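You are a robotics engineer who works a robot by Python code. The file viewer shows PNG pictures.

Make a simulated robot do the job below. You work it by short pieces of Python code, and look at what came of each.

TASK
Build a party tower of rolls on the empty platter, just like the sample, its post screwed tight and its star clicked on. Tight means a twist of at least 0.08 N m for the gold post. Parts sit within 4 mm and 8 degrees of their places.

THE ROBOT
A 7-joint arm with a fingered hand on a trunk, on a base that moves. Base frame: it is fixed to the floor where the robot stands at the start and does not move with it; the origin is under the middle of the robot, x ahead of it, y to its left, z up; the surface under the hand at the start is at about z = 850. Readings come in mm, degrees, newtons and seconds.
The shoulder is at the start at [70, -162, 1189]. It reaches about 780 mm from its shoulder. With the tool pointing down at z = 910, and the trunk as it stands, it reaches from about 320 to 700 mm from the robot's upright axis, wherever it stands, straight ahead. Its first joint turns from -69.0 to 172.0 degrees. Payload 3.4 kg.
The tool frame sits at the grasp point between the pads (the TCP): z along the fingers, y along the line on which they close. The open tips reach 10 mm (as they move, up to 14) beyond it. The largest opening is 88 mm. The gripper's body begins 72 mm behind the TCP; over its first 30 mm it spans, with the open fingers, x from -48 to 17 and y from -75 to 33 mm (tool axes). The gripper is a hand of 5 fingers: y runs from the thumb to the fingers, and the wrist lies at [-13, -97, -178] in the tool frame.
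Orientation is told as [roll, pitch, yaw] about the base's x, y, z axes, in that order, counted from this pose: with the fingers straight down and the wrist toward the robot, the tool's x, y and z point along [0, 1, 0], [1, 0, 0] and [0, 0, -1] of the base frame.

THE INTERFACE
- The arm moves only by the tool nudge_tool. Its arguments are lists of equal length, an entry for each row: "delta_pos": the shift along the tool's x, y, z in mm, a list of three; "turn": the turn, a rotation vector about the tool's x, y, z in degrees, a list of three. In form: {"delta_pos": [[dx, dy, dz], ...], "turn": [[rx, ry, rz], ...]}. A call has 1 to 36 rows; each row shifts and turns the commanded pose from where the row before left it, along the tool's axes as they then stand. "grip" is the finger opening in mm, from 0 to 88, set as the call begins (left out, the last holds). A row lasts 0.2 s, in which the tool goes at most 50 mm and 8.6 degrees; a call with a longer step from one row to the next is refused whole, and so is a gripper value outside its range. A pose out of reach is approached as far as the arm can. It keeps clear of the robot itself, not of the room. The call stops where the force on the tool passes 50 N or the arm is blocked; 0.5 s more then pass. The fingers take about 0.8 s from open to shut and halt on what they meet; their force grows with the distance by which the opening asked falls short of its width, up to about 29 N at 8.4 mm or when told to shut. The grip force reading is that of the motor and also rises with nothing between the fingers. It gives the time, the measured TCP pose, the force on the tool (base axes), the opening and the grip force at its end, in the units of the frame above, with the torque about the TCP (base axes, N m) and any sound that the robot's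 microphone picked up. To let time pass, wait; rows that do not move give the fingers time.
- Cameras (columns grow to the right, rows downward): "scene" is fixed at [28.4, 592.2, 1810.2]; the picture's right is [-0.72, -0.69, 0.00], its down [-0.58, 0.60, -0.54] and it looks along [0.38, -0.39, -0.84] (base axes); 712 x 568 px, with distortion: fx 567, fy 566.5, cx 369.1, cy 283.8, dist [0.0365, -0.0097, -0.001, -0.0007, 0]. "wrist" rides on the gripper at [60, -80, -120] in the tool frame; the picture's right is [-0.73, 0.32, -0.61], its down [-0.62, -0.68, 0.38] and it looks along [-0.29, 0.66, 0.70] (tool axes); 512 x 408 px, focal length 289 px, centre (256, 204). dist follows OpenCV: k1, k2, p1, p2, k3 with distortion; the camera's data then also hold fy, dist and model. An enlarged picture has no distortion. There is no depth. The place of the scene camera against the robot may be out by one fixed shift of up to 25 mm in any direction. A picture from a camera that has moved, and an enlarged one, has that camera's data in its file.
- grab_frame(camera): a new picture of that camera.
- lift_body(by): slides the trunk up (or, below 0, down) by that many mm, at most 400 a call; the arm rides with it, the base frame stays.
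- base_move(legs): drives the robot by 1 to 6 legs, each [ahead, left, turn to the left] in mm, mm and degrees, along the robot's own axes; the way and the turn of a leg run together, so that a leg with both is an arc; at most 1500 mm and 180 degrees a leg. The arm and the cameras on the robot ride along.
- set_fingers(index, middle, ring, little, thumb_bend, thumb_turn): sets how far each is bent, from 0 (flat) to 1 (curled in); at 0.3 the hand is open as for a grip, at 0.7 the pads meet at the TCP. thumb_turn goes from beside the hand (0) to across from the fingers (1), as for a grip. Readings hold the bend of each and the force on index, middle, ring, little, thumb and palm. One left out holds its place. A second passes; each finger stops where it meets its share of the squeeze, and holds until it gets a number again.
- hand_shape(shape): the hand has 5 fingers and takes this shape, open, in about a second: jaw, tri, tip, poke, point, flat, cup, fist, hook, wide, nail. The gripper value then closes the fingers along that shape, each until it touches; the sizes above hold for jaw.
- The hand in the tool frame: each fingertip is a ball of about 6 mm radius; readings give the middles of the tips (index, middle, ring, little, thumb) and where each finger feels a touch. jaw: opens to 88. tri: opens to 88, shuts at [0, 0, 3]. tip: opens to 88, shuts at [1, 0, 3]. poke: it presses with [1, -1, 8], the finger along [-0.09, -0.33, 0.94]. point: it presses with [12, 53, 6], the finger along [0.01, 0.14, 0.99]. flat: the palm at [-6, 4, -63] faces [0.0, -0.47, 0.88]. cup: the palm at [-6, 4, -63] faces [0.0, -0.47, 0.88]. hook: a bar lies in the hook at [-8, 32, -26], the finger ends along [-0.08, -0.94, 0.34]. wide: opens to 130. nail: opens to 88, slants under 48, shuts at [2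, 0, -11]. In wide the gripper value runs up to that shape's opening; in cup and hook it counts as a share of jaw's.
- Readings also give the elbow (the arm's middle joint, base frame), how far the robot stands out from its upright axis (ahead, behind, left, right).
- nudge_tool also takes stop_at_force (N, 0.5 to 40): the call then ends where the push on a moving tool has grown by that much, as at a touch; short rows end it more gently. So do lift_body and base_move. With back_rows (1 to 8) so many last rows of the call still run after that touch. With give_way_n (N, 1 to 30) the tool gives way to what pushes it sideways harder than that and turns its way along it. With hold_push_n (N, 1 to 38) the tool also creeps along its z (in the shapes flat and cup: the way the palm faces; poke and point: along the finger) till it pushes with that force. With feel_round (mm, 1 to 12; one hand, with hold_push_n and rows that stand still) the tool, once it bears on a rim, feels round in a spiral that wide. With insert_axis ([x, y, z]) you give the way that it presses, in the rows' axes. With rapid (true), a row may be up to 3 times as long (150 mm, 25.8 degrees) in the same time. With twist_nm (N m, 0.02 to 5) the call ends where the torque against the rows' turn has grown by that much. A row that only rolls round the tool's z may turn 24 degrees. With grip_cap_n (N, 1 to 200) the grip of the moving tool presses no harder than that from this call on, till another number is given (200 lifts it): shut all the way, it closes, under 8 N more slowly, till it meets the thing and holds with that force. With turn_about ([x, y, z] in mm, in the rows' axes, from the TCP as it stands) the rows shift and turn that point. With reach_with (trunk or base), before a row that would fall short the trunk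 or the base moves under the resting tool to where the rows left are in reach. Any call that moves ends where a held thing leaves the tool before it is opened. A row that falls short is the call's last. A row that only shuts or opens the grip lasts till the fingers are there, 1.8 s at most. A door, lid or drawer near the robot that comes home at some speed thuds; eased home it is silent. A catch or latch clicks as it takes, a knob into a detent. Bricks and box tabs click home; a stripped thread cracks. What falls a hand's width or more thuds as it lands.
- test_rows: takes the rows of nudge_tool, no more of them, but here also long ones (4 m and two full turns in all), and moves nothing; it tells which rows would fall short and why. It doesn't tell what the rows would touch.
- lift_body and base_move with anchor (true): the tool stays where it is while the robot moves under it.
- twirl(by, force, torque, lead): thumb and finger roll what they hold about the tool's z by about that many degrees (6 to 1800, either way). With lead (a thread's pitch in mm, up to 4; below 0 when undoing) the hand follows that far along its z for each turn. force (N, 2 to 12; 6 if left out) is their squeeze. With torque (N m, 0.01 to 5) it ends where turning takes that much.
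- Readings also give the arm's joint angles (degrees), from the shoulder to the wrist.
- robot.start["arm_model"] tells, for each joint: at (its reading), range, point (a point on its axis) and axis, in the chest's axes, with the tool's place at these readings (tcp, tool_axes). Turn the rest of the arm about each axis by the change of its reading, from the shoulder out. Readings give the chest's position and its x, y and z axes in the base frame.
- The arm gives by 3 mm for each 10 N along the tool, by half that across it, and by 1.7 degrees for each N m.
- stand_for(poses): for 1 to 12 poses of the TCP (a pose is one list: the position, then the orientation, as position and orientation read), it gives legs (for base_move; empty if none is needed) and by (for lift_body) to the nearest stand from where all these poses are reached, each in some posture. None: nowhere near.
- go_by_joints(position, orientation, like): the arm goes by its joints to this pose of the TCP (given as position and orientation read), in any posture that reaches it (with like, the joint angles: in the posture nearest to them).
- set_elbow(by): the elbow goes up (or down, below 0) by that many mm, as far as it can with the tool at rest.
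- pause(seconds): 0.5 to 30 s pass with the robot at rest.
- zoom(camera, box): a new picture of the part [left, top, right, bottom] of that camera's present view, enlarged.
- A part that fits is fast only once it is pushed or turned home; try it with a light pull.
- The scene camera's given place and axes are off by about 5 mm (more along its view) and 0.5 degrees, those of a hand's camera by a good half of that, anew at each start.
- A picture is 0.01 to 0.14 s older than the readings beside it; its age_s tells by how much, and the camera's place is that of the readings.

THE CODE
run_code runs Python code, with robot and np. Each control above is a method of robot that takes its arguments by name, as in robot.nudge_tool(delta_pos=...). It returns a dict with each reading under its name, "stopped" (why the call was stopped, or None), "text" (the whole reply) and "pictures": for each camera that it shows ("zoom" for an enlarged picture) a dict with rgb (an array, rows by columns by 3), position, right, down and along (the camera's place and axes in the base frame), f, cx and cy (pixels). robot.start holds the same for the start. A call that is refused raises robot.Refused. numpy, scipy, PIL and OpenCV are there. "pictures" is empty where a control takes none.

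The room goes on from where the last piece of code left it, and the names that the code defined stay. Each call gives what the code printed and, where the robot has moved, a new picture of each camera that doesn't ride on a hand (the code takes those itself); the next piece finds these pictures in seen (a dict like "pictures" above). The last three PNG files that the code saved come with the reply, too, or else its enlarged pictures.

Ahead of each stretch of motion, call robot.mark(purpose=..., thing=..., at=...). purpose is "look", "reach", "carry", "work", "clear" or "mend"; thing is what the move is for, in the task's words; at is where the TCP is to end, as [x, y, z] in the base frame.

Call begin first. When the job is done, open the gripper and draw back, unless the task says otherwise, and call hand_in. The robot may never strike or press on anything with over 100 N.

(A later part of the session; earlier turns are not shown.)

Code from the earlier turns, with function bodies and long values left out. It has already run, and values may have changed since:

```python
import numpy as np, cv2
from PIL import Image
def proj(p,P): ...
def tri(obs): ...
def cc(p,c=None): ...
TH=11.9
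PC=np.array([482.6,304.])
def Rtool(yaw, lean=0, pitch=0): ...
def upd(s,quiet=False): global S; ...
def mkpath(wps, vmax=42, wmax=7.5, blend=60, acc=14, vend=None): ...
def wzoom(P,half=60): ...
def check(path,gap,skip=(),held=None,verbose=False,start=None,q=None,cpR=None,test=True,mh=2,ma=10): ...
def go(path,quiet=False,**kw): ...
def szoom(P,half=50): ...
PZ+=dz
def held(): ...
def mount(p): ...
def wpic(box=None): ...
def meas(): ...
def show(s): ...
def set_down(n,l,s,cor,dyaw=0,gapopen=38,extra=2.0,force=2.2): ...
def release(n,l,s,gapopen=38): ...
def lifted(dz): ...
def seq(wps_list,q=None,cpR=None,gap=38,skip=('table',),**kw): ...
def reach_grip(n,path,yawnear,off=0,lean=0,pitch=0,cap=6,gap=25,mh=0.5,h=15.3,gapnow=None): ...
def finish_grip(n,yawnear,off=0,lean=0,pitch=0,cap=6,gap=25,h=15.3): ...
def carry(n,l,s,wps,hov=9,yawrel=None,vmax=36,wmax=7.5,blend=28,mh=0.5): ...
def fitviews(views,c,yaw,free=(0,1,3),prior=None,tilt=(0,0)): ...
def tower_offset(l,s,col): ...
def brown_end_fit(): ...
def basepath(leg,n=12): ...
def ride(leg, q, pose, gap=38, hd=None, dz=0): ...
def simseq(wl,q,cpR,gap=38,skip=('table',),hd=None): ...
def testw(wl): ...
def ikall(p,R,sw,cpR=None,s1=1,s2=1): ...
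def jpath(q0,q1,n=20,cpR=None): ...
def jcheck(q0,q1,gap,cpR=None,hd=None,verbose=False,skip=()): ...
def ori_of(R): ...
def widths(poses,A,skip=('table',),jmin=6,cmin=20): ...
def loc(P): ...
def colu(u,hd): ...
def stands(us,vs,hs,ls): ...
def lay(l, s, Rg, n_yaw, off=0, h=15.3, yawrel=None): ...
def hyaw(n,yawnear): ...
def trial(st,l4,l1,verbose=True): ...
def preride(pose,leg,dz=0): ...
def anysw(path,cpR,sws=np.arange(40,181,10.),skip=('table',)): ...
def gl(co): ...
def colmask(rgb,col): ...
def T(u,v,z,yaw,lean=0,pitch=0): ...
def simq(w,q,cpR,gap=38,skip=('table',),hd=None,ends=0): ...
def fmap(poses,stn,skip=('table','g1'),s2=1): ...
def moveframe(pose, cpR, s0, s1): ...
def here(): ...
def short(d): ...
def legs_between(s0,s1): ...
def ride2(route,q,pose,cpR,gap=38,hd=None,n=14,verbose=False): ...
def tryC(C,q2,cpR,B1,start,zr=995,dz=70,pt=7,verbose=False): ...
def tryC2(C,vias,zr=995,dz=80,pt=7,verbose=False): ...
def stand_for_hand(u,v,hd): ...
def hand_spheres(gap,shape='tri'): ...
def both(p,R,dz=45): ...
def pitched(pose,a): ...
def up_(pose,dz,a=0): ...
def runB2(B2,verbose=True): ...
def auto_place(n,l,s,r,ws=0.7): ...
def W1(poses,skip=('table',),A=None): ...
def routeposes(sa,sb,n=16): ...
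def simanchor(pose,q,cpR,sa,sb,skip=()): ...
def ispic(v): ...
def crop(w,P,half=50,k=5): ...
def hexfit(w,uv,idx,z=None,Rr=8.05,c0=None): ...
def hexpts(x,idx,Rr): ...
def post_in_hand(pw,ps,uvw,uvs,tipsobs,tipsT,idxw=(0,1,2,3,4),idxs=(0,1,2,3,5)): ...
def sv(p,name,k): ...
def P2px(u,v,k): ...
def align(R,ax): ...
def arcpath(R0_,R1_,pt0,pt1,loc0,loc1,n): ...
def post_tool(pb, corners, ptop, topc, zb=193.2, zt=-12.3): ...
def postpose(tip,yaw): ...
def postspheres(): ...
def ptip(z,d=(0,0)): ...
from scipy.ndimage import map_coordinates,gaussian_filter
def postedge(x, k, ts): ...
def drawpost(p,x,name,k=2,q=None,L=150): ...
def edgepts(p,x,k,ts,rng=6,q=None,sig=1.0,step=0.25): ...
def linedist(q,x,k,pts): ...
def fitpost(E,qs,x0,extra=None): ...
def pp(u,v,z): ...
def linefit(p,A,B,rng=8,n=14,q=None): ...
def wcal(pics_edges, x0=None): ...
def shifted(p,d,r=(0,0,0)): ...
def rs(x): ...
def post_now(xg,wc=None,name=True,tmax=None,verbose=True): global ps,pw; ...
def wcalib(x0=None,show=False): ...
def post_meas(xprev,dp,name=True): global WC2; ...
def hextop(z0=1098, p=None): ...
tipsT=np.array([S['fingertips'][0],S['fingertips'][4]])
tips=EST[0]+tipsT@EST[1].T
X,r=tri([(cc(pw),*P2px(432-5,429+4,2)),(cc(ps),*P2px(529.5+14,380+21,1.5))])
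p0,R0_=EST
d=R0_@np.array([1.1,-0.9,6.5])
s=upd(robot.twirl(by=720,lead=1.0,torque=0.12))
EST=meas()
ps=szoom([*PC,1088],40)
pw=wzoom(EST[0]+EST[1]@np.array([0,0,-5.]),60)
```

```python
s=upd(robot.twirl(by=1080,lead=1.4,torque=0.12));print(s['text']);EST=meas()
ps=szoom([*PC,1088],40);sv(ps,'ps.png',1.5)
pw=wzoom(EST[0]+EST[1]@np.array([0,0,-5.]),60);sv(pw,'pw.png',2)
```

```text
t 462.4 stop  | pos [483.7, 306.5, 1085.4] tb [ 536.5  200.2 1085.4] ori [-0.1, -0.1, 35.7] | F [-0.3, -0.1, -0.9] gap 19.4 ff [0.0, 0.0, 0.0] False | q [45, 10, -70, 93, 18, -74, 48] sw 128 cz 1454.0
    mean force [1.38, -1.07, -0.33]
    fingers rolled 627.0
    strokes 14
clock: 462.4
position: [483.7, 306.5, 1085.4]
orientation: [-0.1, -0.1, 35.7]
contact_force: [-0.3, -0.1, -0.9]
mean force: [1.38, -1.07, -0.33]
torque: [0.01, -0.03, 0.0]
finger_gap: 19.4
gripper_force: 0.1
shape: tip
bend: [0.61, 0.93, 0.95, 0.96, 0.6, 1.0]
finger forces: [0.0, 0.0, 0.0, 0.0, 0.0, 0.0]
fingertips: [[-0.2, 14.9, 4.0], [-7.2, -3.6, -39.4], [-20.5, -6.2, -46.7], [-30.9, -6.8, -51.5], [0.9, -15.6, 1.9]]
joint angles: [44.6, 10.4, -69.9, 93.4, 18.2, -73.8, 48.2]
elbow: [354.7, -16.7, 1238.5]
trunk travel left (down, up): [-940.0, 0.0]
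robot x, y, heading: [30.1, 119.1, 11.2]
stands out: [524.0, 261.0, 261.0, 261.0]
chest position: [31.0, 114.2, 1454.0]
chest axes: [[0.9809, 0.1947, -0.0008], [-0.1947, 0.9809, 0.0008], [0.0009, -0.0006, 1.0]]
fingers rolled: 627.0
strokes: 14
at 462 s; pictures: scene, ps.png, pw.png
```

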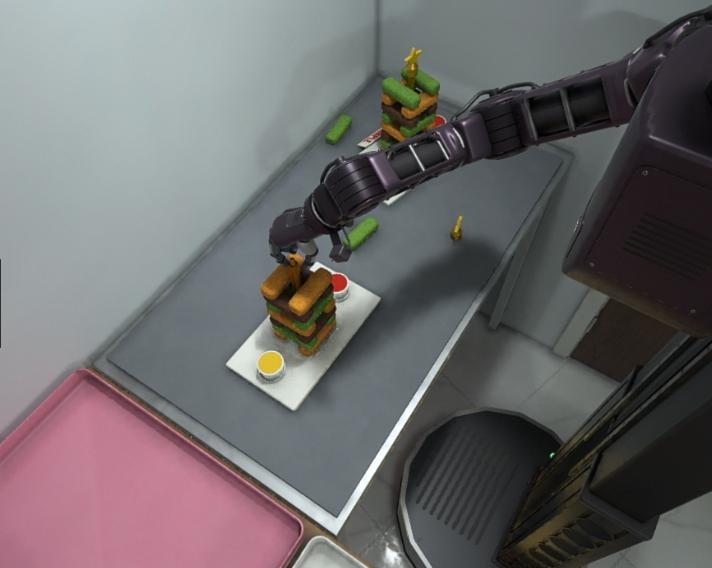

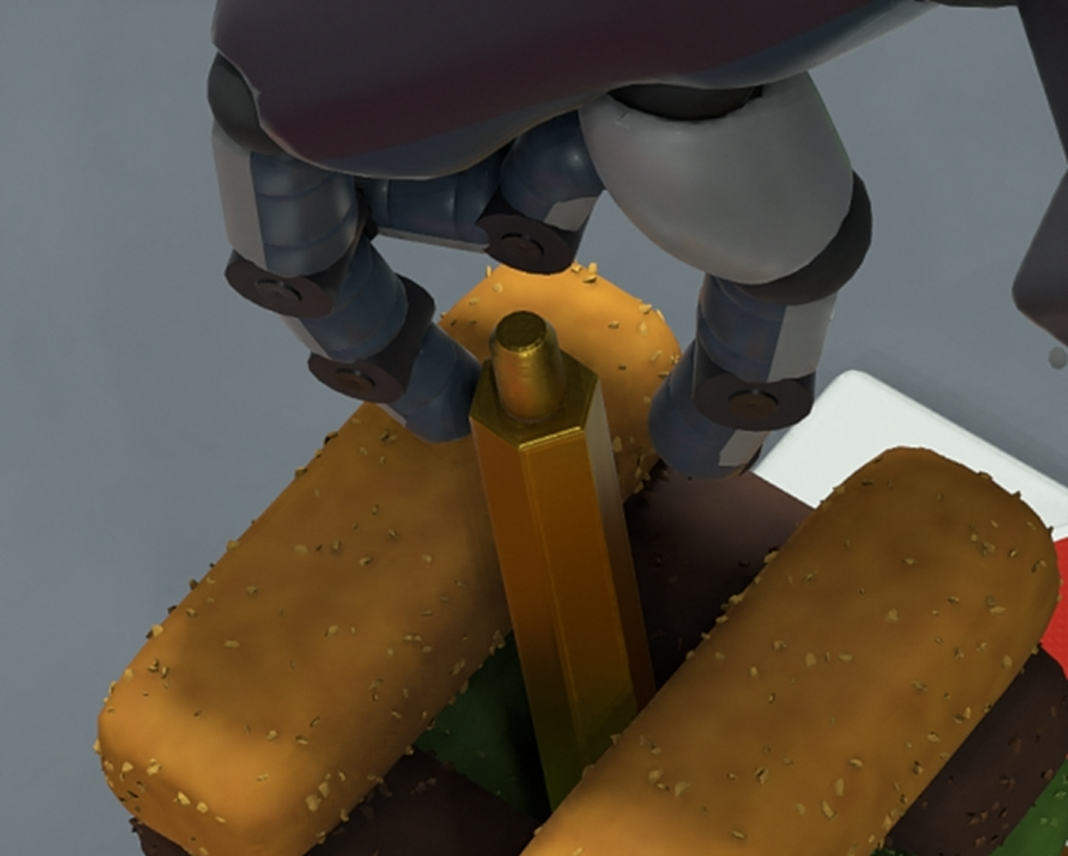

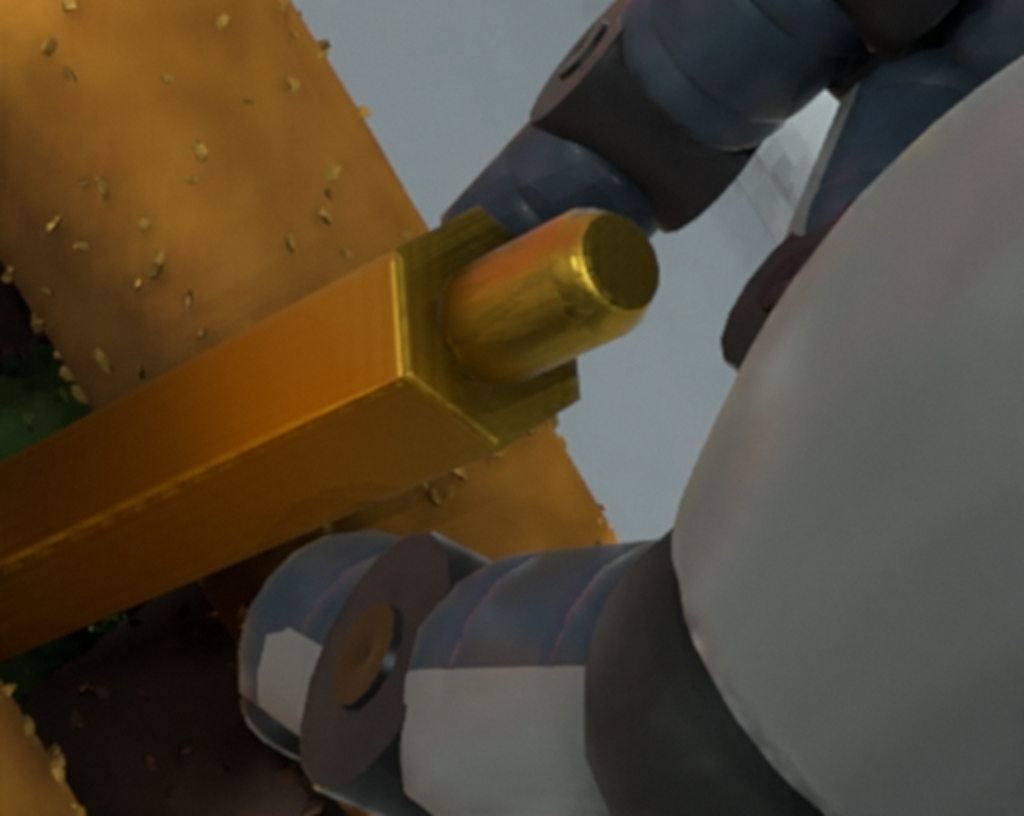

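```python
print({k:v for k,v in s.items() if k not in ('pictures','text')})
uv=np.array([P2px(*c,1.5) for c in [(471,418),(522,448),(583,428),(598,377)]])
for z in (1092,1093,1094,1095): print(hexfit(cc(ps),uv,[0,1,2,3],z=z,c0=np.array([*PC,1094])))
X,r=tri([(cc(pw),*P2px(488-5,327+4,2)),(cc(ps),*P2px(534.5+14,397.5+21,1.5))]);print(X,r,'tool',(X-EST[0])@EST[1])
print('PC in tool',(np.array([482.6,312.1,1094])-EST[0])@EST[1])
tipsT=np.array([S['fingertips'][0],S['fingertips'][4]]);tips=EST[0]+tipsT@EST[1].T
print(proj(cc(ps),tips)*1.5+.25)
for u,v,r in [(517,312,0)]: pass
```

```text
{'stopped': None, 'clock': 462.4, 'position': [483.7, 306.5, 1085.4], 'orientation': [-0.1, -0.1, 35.7], 'contact_force': [-0.3, -0.1, -0.9], 'mean force': [1.38, -1.07, -0.33], 'torque': [0.01, -0.03, 0.0], 'finger_gap': 19.4, 'gripper_force': 0.1, 'shape': 'tip', 'bend': [0.61, 0.93, 0.95, 0.96, 0.6, 1.0], 'finger forces': [0.0, 0.0, 0.0, 0.0, 0.0, 0.0], 'fingertips': [[-0.2, 14.9, 4.0], [-7.2, -3.6, -39.4], [-20.5, -6.2, -46.7], [-30.9, -6.8, -51.5], [0.9, -15.6, 1.9]], 'joint angles': [44.6, 10.4, -69.9, 93.4, 18.2, -73.8, 48.2], 'elbow': [354.7, -16.7, 1238.5], 'trunk travel left (down, up)': [-940.0, 0.0], 'robot x, y, heading': [30.1, 119.1, 11.2], 'stands out': [524.0, 261.0, 261.0, 261.0], 'chest position': [31.0, 114.2, 1454.0], 'chest axes': [[0.9809, 0.1947, -0.0008], [-0.1947, 0.9809, 0.0008], [0.0009, -0.0006, 1.0]], 'fingers rolled': 627.0, 'strokes': 14, '_m': (array([ 483.1,  306.5, 1085.6]), array([[-0.6,  0.8,  0. ],
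       [ 0.8,  0.6,  0. ],
       [-0. ,  0. , -1. ]]))}
(array([ 483.8,  311.1, 1092. ,   66.9]), np.float64(1.9547485190203986))
(array([ 483.2,  311.5, 1093. ,   66.9]), np.float64(1.9960927304475433))
(array([ 482.6,  311.9, 1094. ,   66.9]), np.float64(2.037547436290481))
(array([ 482. ,  312.2, 1095. ,   66.9]), np.float64(2.07913065494418))
[ 480.3  312.  1093. ] [0.8, 0.8] tool [ 6.1  0.9 -7.3]
PC in tool [ 4.9  2.9 -8.4]
[[455.7 408.1]
 [700.3 437.7]]
at 462 s; pictures: none, as the robot has not moved
```

```python
p0,R0_=EST;Rt=Rtool(TH+80);PK=np.array([482.6,311.7]);pt=np.array([*PK,1125.])-Rt@np.array([0.6,0,0.])
pg=pt.copy();pg[2]=1079.5
robot.mark(purpose='reach',thing='gold post',at=pg.round(1).tolist())
pm=np.array([*PK,1104.])-Rtool(TH+32)@np.array([0.6,0,0.])
path=mkpath([(p0,R0_),(pm,Rtool(TH+32)),(pt,Rt)],vmax=30,wmax=7.5,acc=9,blend=12)
ok=check(path,40,skip=('table',),verbose=False)
for p,R in path: print(((np.array([*PK,1108])-p)@R).round(1),end='')
```

```text
11 rows; hand (30.7, 'T6+1', 14, 0) arm (186.3, 'T6-1', 0, 0) held  ikerr 0.3 margins [ 8. 34.] q end [ 59.  15. -73.  82.  72. -58. -22.] sw 115
[  3.7   2.2 -18.7][  1.9   1.  -10.4][ 0.6  0.  -2.7][0.6 0.  0.3][0.6 0.  3.3][0.5 0.  6.3][ 0.6 -0.   9.4][ 0.6 -0.  12.4][ 0.6 -0.  14.8][ 0.6 -0.  16.4][ 0.6  0.  17. ]
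at 462 s; pictures: scene
```

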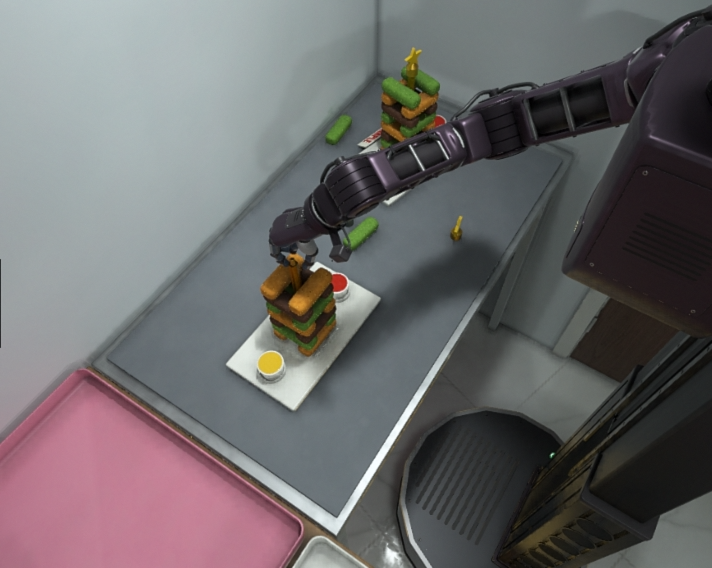

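```python
s=go(path,grip=46)
upd(robot.hand_shape(shape='tri'))
path=mkpath([EST,(pg,Rt)],vmax=13,acc=5)
s=go(path,grip=24,stop_at_force=4);print(S['fingertips'])
ps=szoom([*PC,1088],40);pw=wzoom(EST[0]+EST[1]@np.array([0,0,-5.]),60)
def drawtips(idx=(0,1,4)):
    tips=EST[0]+np.array([S['fingertips'][i] for i in idx])@EST[1].T
    for p,k,nm in ((pw,2,'pw.png'),(ps,1.5,'ps.png')):
        q=cc(p);im=cv2.resize(p['rgb'],None,fx=k,fy=k,interpolation=cv2.INTER_CUBIC).copy()
        for t in tips:
            u,v=proj(q,t)[0]*k+(k-1)/2;r=6*q['f']*k/((t-q['position'])@q['along']);print(nm,round(u),round(v),round(r))
            cv2.circle(im,(int(u),int(v)),int(r),(0,255,255),1);cv2.circle(im,(int(u),int(v)),2,(0,255,255),-1)
        Image.fromarray(im).save(nm)
drawtips()
```

```text
t 465.1 stop  | pos [483.2, 311.9, 1123.5] tb [ 537.1  205.6 1123.5] ori [0.1, -0.2, 91.8] | F [0.4, 0.1, -0.3] gap 45.2 ff [0.0, 0.0, 0.1] False | q [60, 15, -76, 82, 73, -57, -21] sw 113 cz 1454.1
   err [-1.2 -0.7 -1.7] [0.15, 0.11, -0.1]
t 466.0 stop  | pos [483.1, 311.9, 1123.3] tb [ 537.   205.6 1123.3] ori [0.1, -0.2, 91.7] | F [-0.7, -0.1, 0.3] gap 80.6 ff [0.0, 0.0, 0.1] False | q [60, 15, -76, 82, 73, -57, -21] sw 113 cz 1454.1
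t 468.4 stop  | pos [484.1, 313.4, 1078.3] tb [ 538.3  206.8 1078.3] ori [0.2, -0.1, 91.7] | F [0.1, 0.6, -0.7] gap 23.8 ff [0.0, 0.1, 0.0] False | q [56, 13, -76, 76, 73, -52, -26] sw 114 cz 1454.1
   err [ 0.6  0.9 -0.8] [0.04, 0.22, -0.21]
[[6.9, 17.8, 3.6], [-7.6, 17.6, 2.5], [-20.7, -5.4, -46.3], [-31.9, -6.7, -52.0], [0.0, -18.7, 3.3]]
pw.png 450 178 87
pw.png 611 299 86
pw.png 329 695 100
ps.png 477 602 50
ps.png 394 528 50
ps.png 658 384 49
at 468 s; pictures: scene, pw.png, ps.png
```

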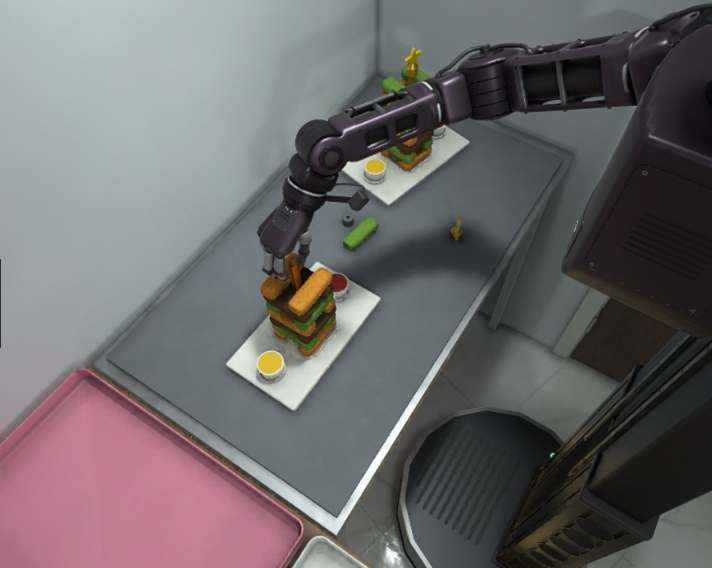

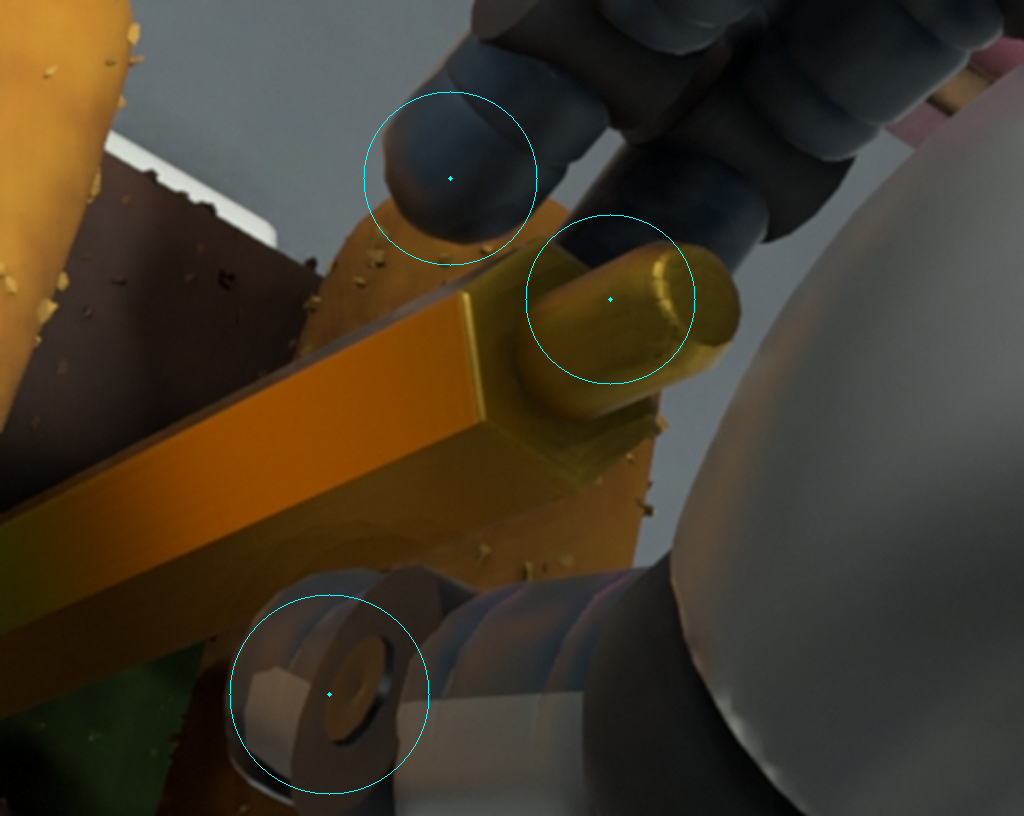

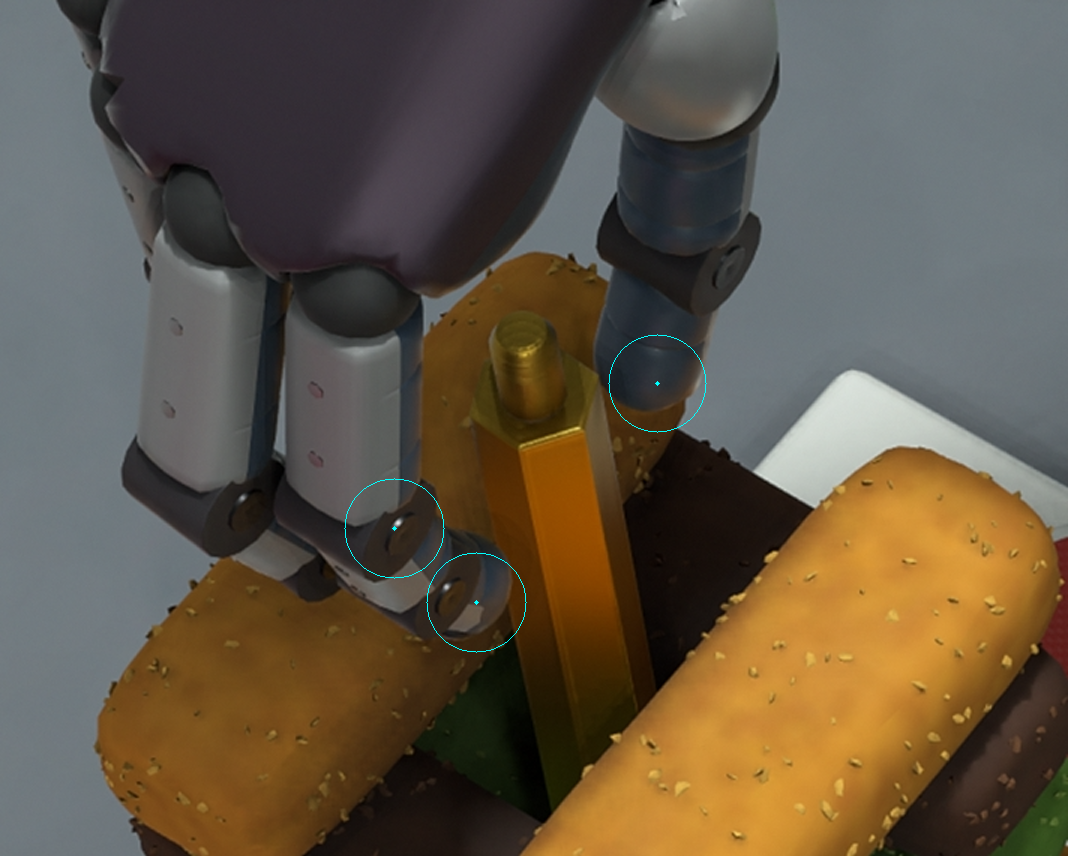

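```python
X,r=tri([(cc(pw),*P2px(561-5,358+4,2)),(cc(ps),*P2px(534.5+12,397.5+19,1.5))]);PT=(X-EST[0])@EST[1];print(X,r,'tool',PT)
p0,R0_=EST;d=R0_@np.array([np.clip(PT[0]-1.5,-1.5,1.5),np.clip(PT[1]-0.4,-2,2),0]);print(d)
robot.mark(purpose='work',thing='gold post',at=(p0+d).round(1).tolist())
s=go([(p0+d,R0_)]*7,grip=0,grip_cap_n=11)
print(S['text'][:520])
```

```text
[ 481.2  311.7 1091. ] [0.13, 0.13] tool [  2.3  -0.2 -11.8]
[-0.7 -0.7  0. ]
t 470.3 stop  | pos [484.0, 311.4, 1077.9] tb [ 537.8  204.9 1077.9] ori [0.1, -0.1, 91.7] | F [-0.6, -1.1, 0.4] gap 8.2 ff [3.0, 3.4, 7.8] False | q [56, 13, -76, 76, 72, -52, -26] sw 114 cz 1454.0
    mean force [0.09, -0.33, 0.08]
    touch [[5.1, 6.9, 3.7], [-6.3, 6.6, 3.0], None, None, [0.0, -7.2, 3.1]]
   err [ 0.6 -0.3 -1.4] [0.07, 0.03, -0.12]
clock: 470.3
position: [484.0, 311.4, 1077.9]
orientation: [0.1, -0.1, 91.7]
contact_force: [-0.6, -1.1, 0.4]
mean force: [0.09, -0.33, 0.08]
torque: [0.02, 0.0, 0.01]
finger_gap: 8.2
gripper_force: 8.8
shape: tri
bend: [0.66, 0.68, 0.99, 1.0, 0.66, 1.0]
finger forces: [3.0, 3.4, 0.0, 0.0, 7.8, 0.0]
fingertips: [[7.0, 9.8, 3.3], [-7.7, 8.8, 3.2], [-21.5, -5.6, -51.6], [-30.6, -7.0, -57.6], [-0.7, -11.7, 3.0]]
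touch: [[5.1, 6.9, 3.7], [-6.3, 6.6, 3.0], -, -, [0.0, -7.2, 3.1]]
joint angles: [56.1, 13.4, -76.4, 76.4,
at 470 s; pictures: scene
```

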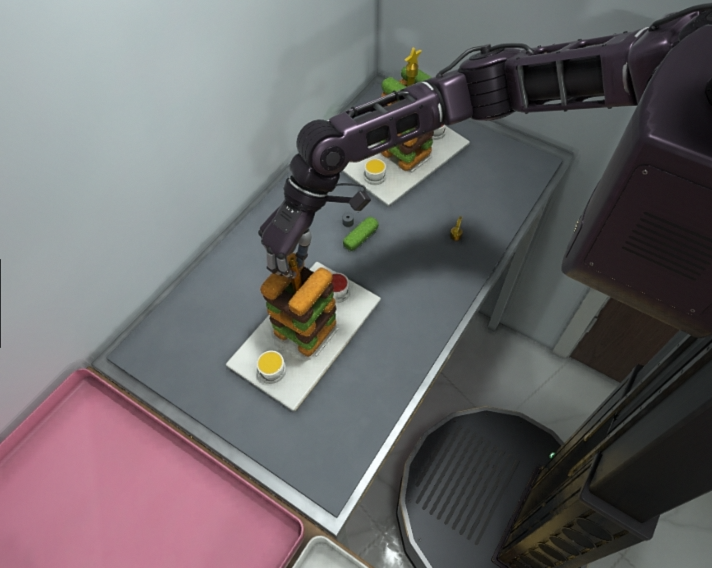

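```python
s=upd(robot.nudge_tool(delta_pos=[[0,0,0]]*3,turn=[[0,0,0]]*3,grip_cap_n=20));print(S['torque'],S['fingertips'])
mf=np.array(S['mean force'])
if np.linalg.norm(mf[:2])<3:
    n=18
    s=upd(robot.nudge_tool(delta_pos=[[0,0,0]]*n,turn=[[0,0,1.5]]*n,turn_about=[0.2,0,0],twist_nm=0.13));print(S['text']);EST=meas()
ps=szoom([*PC,1088],40);pw=wzoom(EST[0]+EST[1]@np.array([0,0,-5.]),60);drawtips()
```

```text
t 471.5 stop  | pos [483.5, 308.7, 1079.2] tb [ 536.8  202.4 1079.2] ori [0.1, -0.2, 91.7] | F [-0.4, -4.4, 0.0] gap 5.2 ff [11.4, 3.2, 16.3] False | q [56, 14, -76, 76, 72, -52, -26] sw 113 cz 1454.3
    mean force [0.4, -2.11, -0.08]
    touch [[7.0, 8.6, 3.7], [-5.3, 0.0, -2.3], None, None, [1.2, -4.6, 2.0]]
[0.01, 0.02, -0.03] [[9.1, 11.0, 3.2], [-9.4, -2.2, -2.5], [-21.1, -3.4, -55.2], [-31.2, -5.3, -59.3], [0.3, -7.7, 1.8]]
t 473.1 stop stopped in row 4: the torque grew by the amount asked; the c | pos [484.8, 309.3, 1078.6] tb [ 538.2  202.7 1078.6] ori [0.1, -0.1, 86.8] | F [4.0, -3.4, 0.8] gap 0.0 ff [11.7, 0.1, 19.2] False | q [55, 14, -76, 79, 68, -52, -18] sw 114 cz 1453.1
    touch [[0.7, 9.8, 2.7], None, None, None, [-1.0, -3.6, 2.2]]
clock: 473.1
position: [484.8, 309.3, 1078.6]
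orientation: [0.1, -0.1, 86.8]
contact_force: [4.0, -3.4, 0.8]
torque: [0.04, -0.03, 0.01]
finger_gap: 0.0
gripper_force: 20.2
shape: tri
bend: [0.64, 0.73, 1.0, 1.0, 0.7, 1.0]
finger forces: [11.7, 0.1, 0.0, 0.1, 19.2, 0.0]
fingertips: [[1.2, 10.5, 4.6], [-7.8, -2.5, 0.6], [-21.1, -3.4, -55.2], [-31.2, -5.3, -59.3], [-0.8, -7.6, 1.7]]
touch: [[0.7, 9.8, 2.7], -, -, -, [-1.0, -3.6, 2.2]]
joint angles: [55.4, 14.4, -76.3, 78.8, 67.7, -51.5, -18.5]
elbow: [390.9, -28.6, 1286.0]
joints allow a turn about the tool's z of: [70.0, -60.0]
trunk travel left (down, up): [-940.0, 0.0]
robot x, y, heading: [30.1, 119.2, 11.2]
stands out: [541.0, 261.0, 261.0, 282.0]
chest position: [30.7, 113.4, 1453.1]
chest axes: [[0.9808, 0.1949, -0.0011], [-0.1949, 0.9808, 0.0014], [0.0014, -0.0011, 1.0]]
stopped in row 4: the torque grew by the amount asked; the commanded pose is now the measured one
pw.png 467 313 89
pw.png 538 532 93
pw.png 420 542 96
ps.png 497 518 50
ps.png 532 394 50
ps.png 602 411 50
at 473 s; pictures: scene, pw.png, ps.png
```

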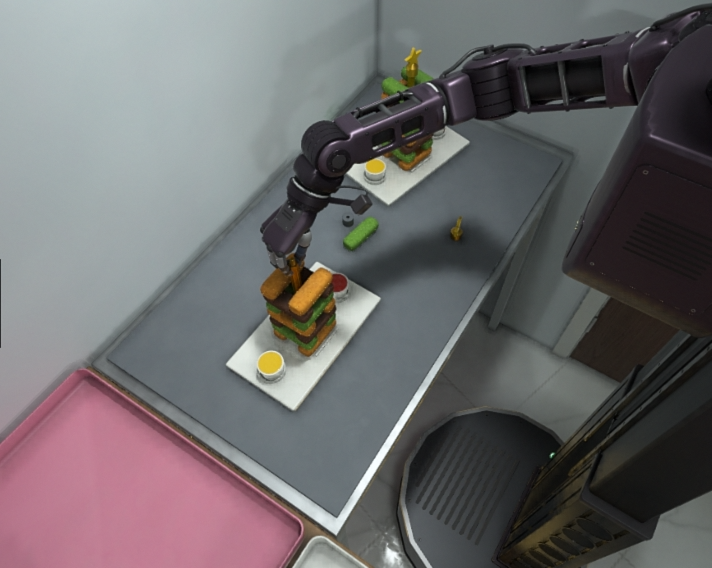

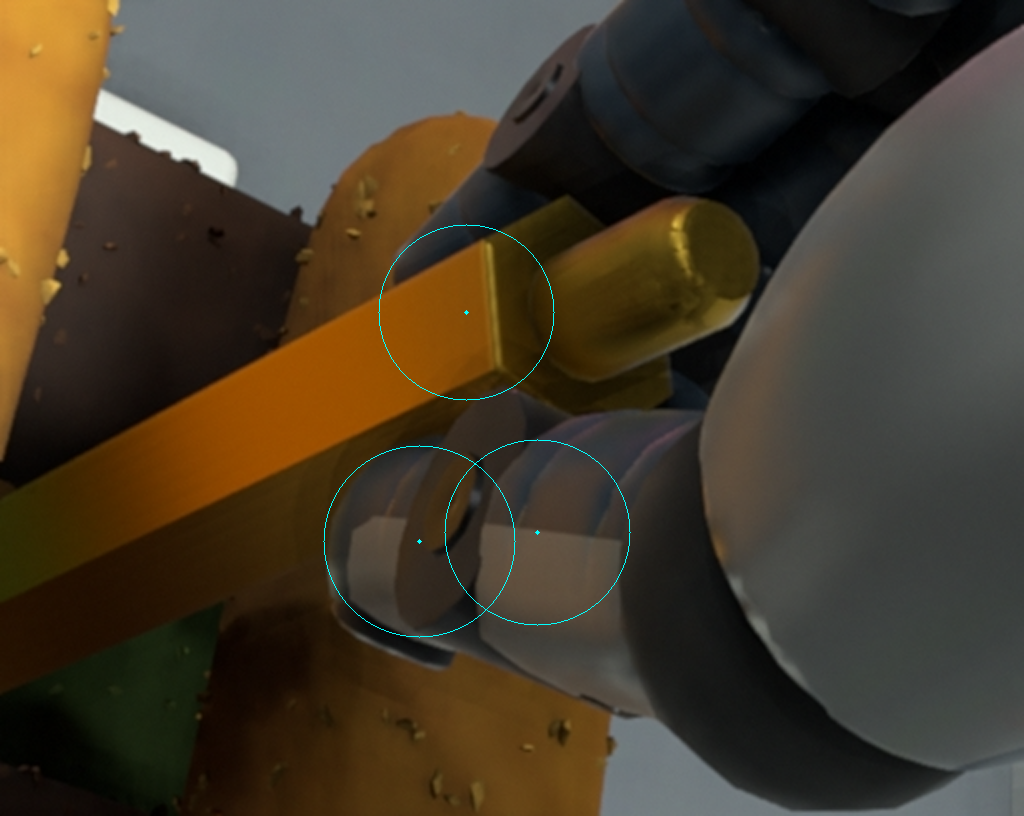

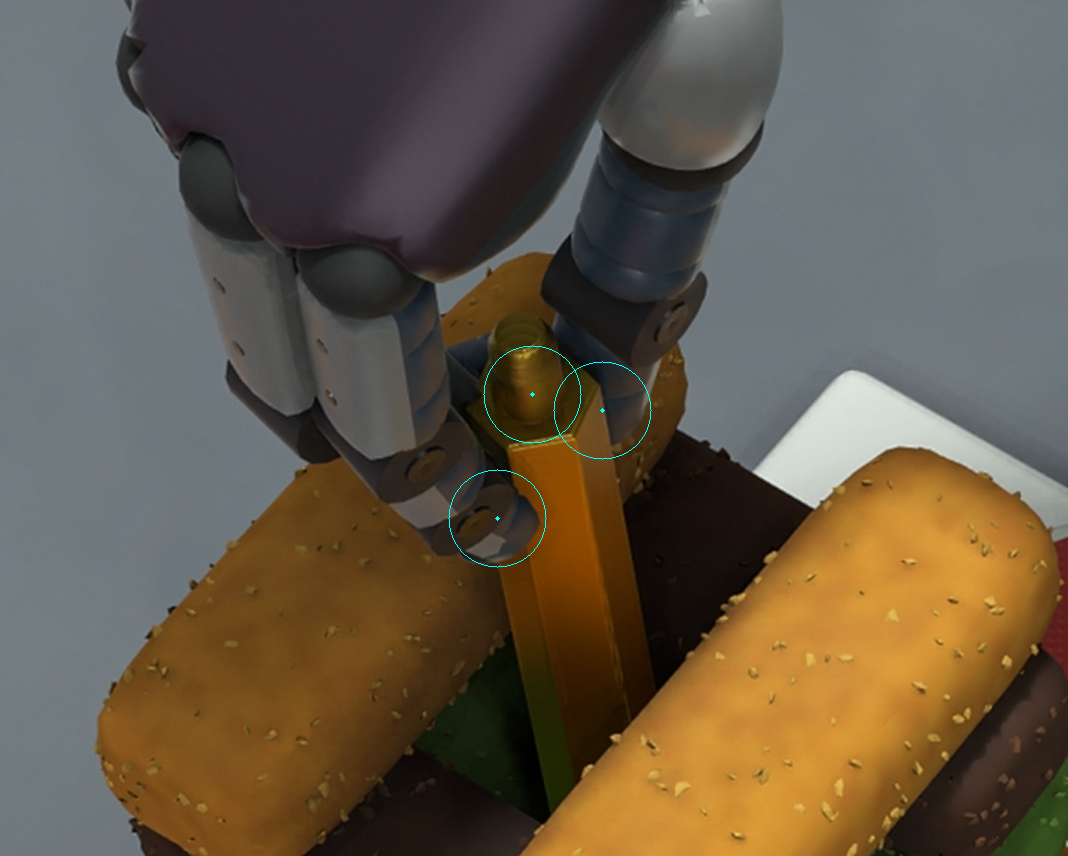

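```python
def spin(a0=57,z=1094.):
    # hex spin and top from the long edges in the scene picture
    p=szoom([*PC,1070],40);q=cc(p);best=None
    f=np.stack([gaussian_filter(np.log(p['rgb'][...,c].astype(float)+12),1.0) for c in range(3)],-1);g=np.linalg.norm(np.gradient(f,axis=1),axis=2)
    ts=np.arange(36,56,1.);out=[]
    for a in np.arange(30,90,0.5):
        x=np.array([482.6,311.9,z,0,0,a]);sc=0
        for k in range(6):
            an=np.radians(a+60*k);vd=q['position'][:2]-x[:2];vd/=np.linalg.norm(vd)
            if np.cos(an)*vd[0]+np.sin(an)*vd[1]>0.55:
                uv=proj(q,postedge(x,k,ts));sc+=map_coordinates(g,[uv[:,1],uv[:,0]],order=1).mean()
        out.append((sc,a))
    return max(out)[1],p
s=upd(robot.nudge_tool(delta_pos=[[0,0,0]]*4,turn=[[0,0,0]]*4,grip_cap_n=11));print(S['torque'],S['fingertips']);EST=meas()
a,ps=spin();print('spin',a);pw=wzoom(EST[0]+EST[1]@np.array([0,0,-5.]),60);drawtips()
```

```text
t 474.0 stop  | pos [488.5, 312.1, 1079.2] tb [ 542.4  204.7 1079.2] ori [0.0, -0.5, 86.5] | F [7.9, 3.9, 1.9] gap 0.0 ff [0.0, 0.1, 0.1] False | q [56, 14, -76, 79, 67, -51, -18] sw 114 cz 1453.7
    mean force [7.26, 2.91, 1.07]
[0.02, -0.05, 0.0] [[6.8, 6.9, 3.9], [-7.2, -0.6, 0.4], [-21.1, -3.4, -55.2], [-31.2, -5.3, -59.3], [1.3, 1.8, -0.5]]
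spin 48.0
pw.png 392 302 91
pw.png 542 502 93
pw.png 467 394 94
ps.png 498 448 50
ps.png 473 326 50
ps.png 499 375 50
at 474 s; pictures: scene, pw.png, ps.png
```

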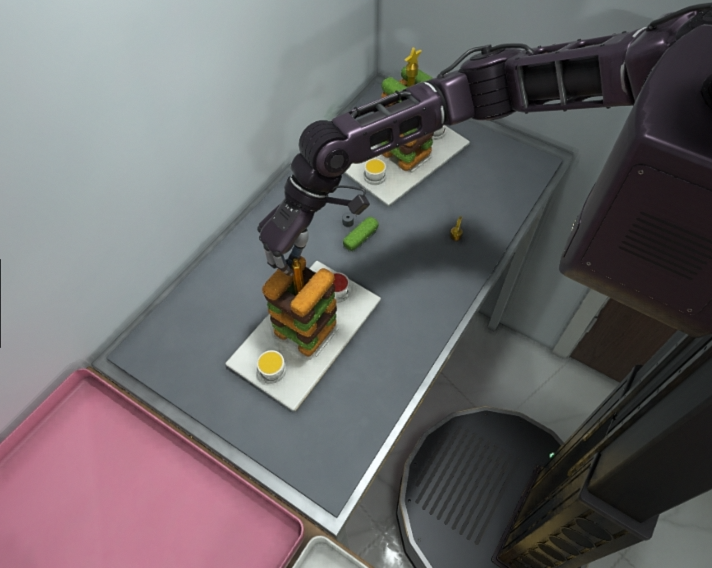

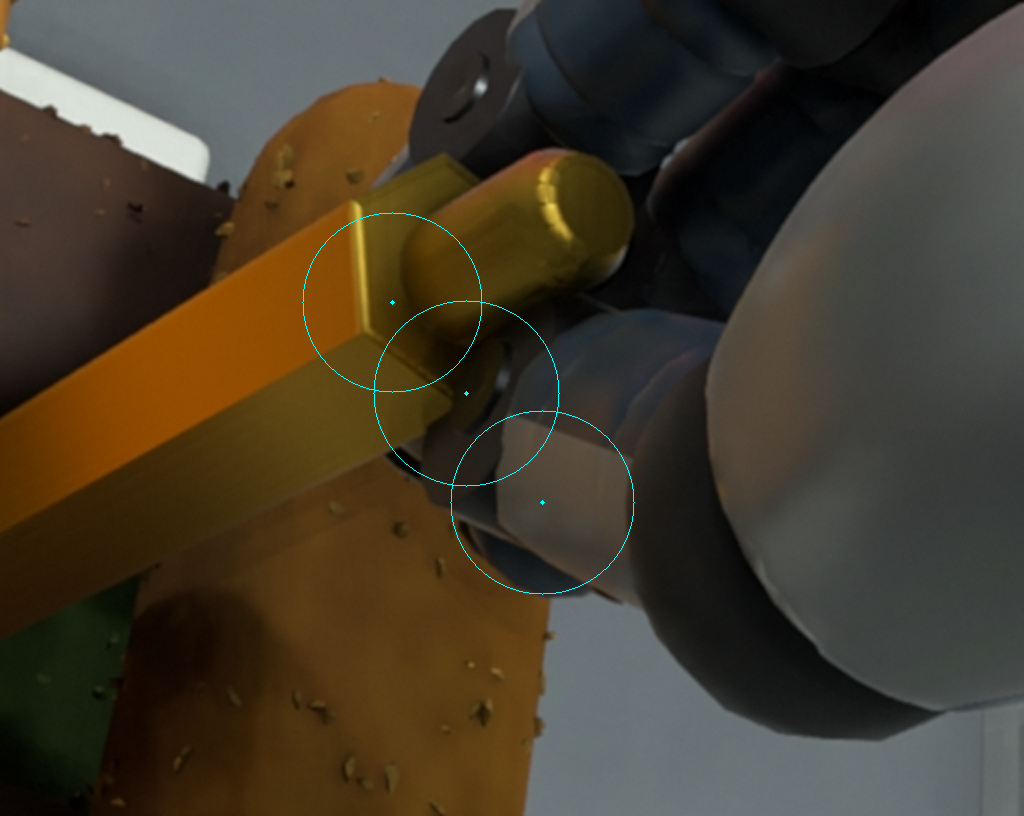

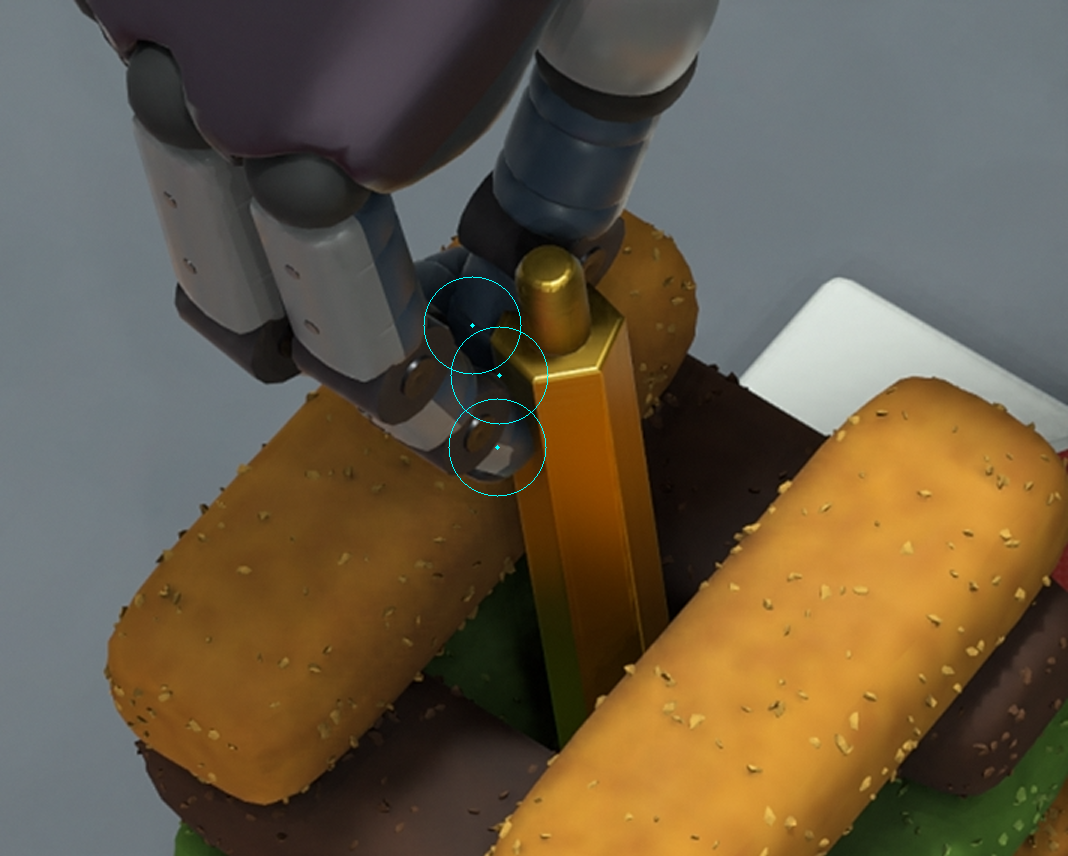

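```python
robot.mark(purpose='mend',thing='gold post',at=[484,311.5,1079])
s=upd(robot.nudge_tool(delta_pos=[[0,0,0]]*4,turn=[[0,0,0]]*4,grip=26));print(S['torque'],S['fingertips']);EST=meas()
ps=szoom([*PC,1088],40);pw=wzoom(EST[0]+EST[1]@np.array([0,0,-5.]),60);drawtips()
sa2=szoom([*PC,PZ],90);sv(sa2,'sa.png',1.5)
```

```text
t 476.4 stop  | pos [487.0, 310.7, 1080.0] tb [ 540.6  203.6 1080. ] ori [0.1, -0.5, 86.5] | F [-0.5, 0.5, -0.4] gap 24.7 ff [0.1, 0.0, 0.0] False | q [56, 14, -76, 79, 68, -51, -18] sw 114 cz 1454.7
    mean force [2.18, 0.93, -0.88]
[0.0, 0.05, 0.01] [[7.6, 18.8, 4.0], [-7.2, 19.3, 3.4], [-21.1, -6.5, -45.9], [-29.3, -6.9, -52.1], [0.4, -20.0, 2.4]]
pw.png 444 163 87
pw.png 606 281 85
pw.png 324 708 102
ps.png 451 581 50
ps.png 372 505 50
ps.png 668 360 49
at 476 s; pictures: scene, pw.png, ps.png, sa.png
```

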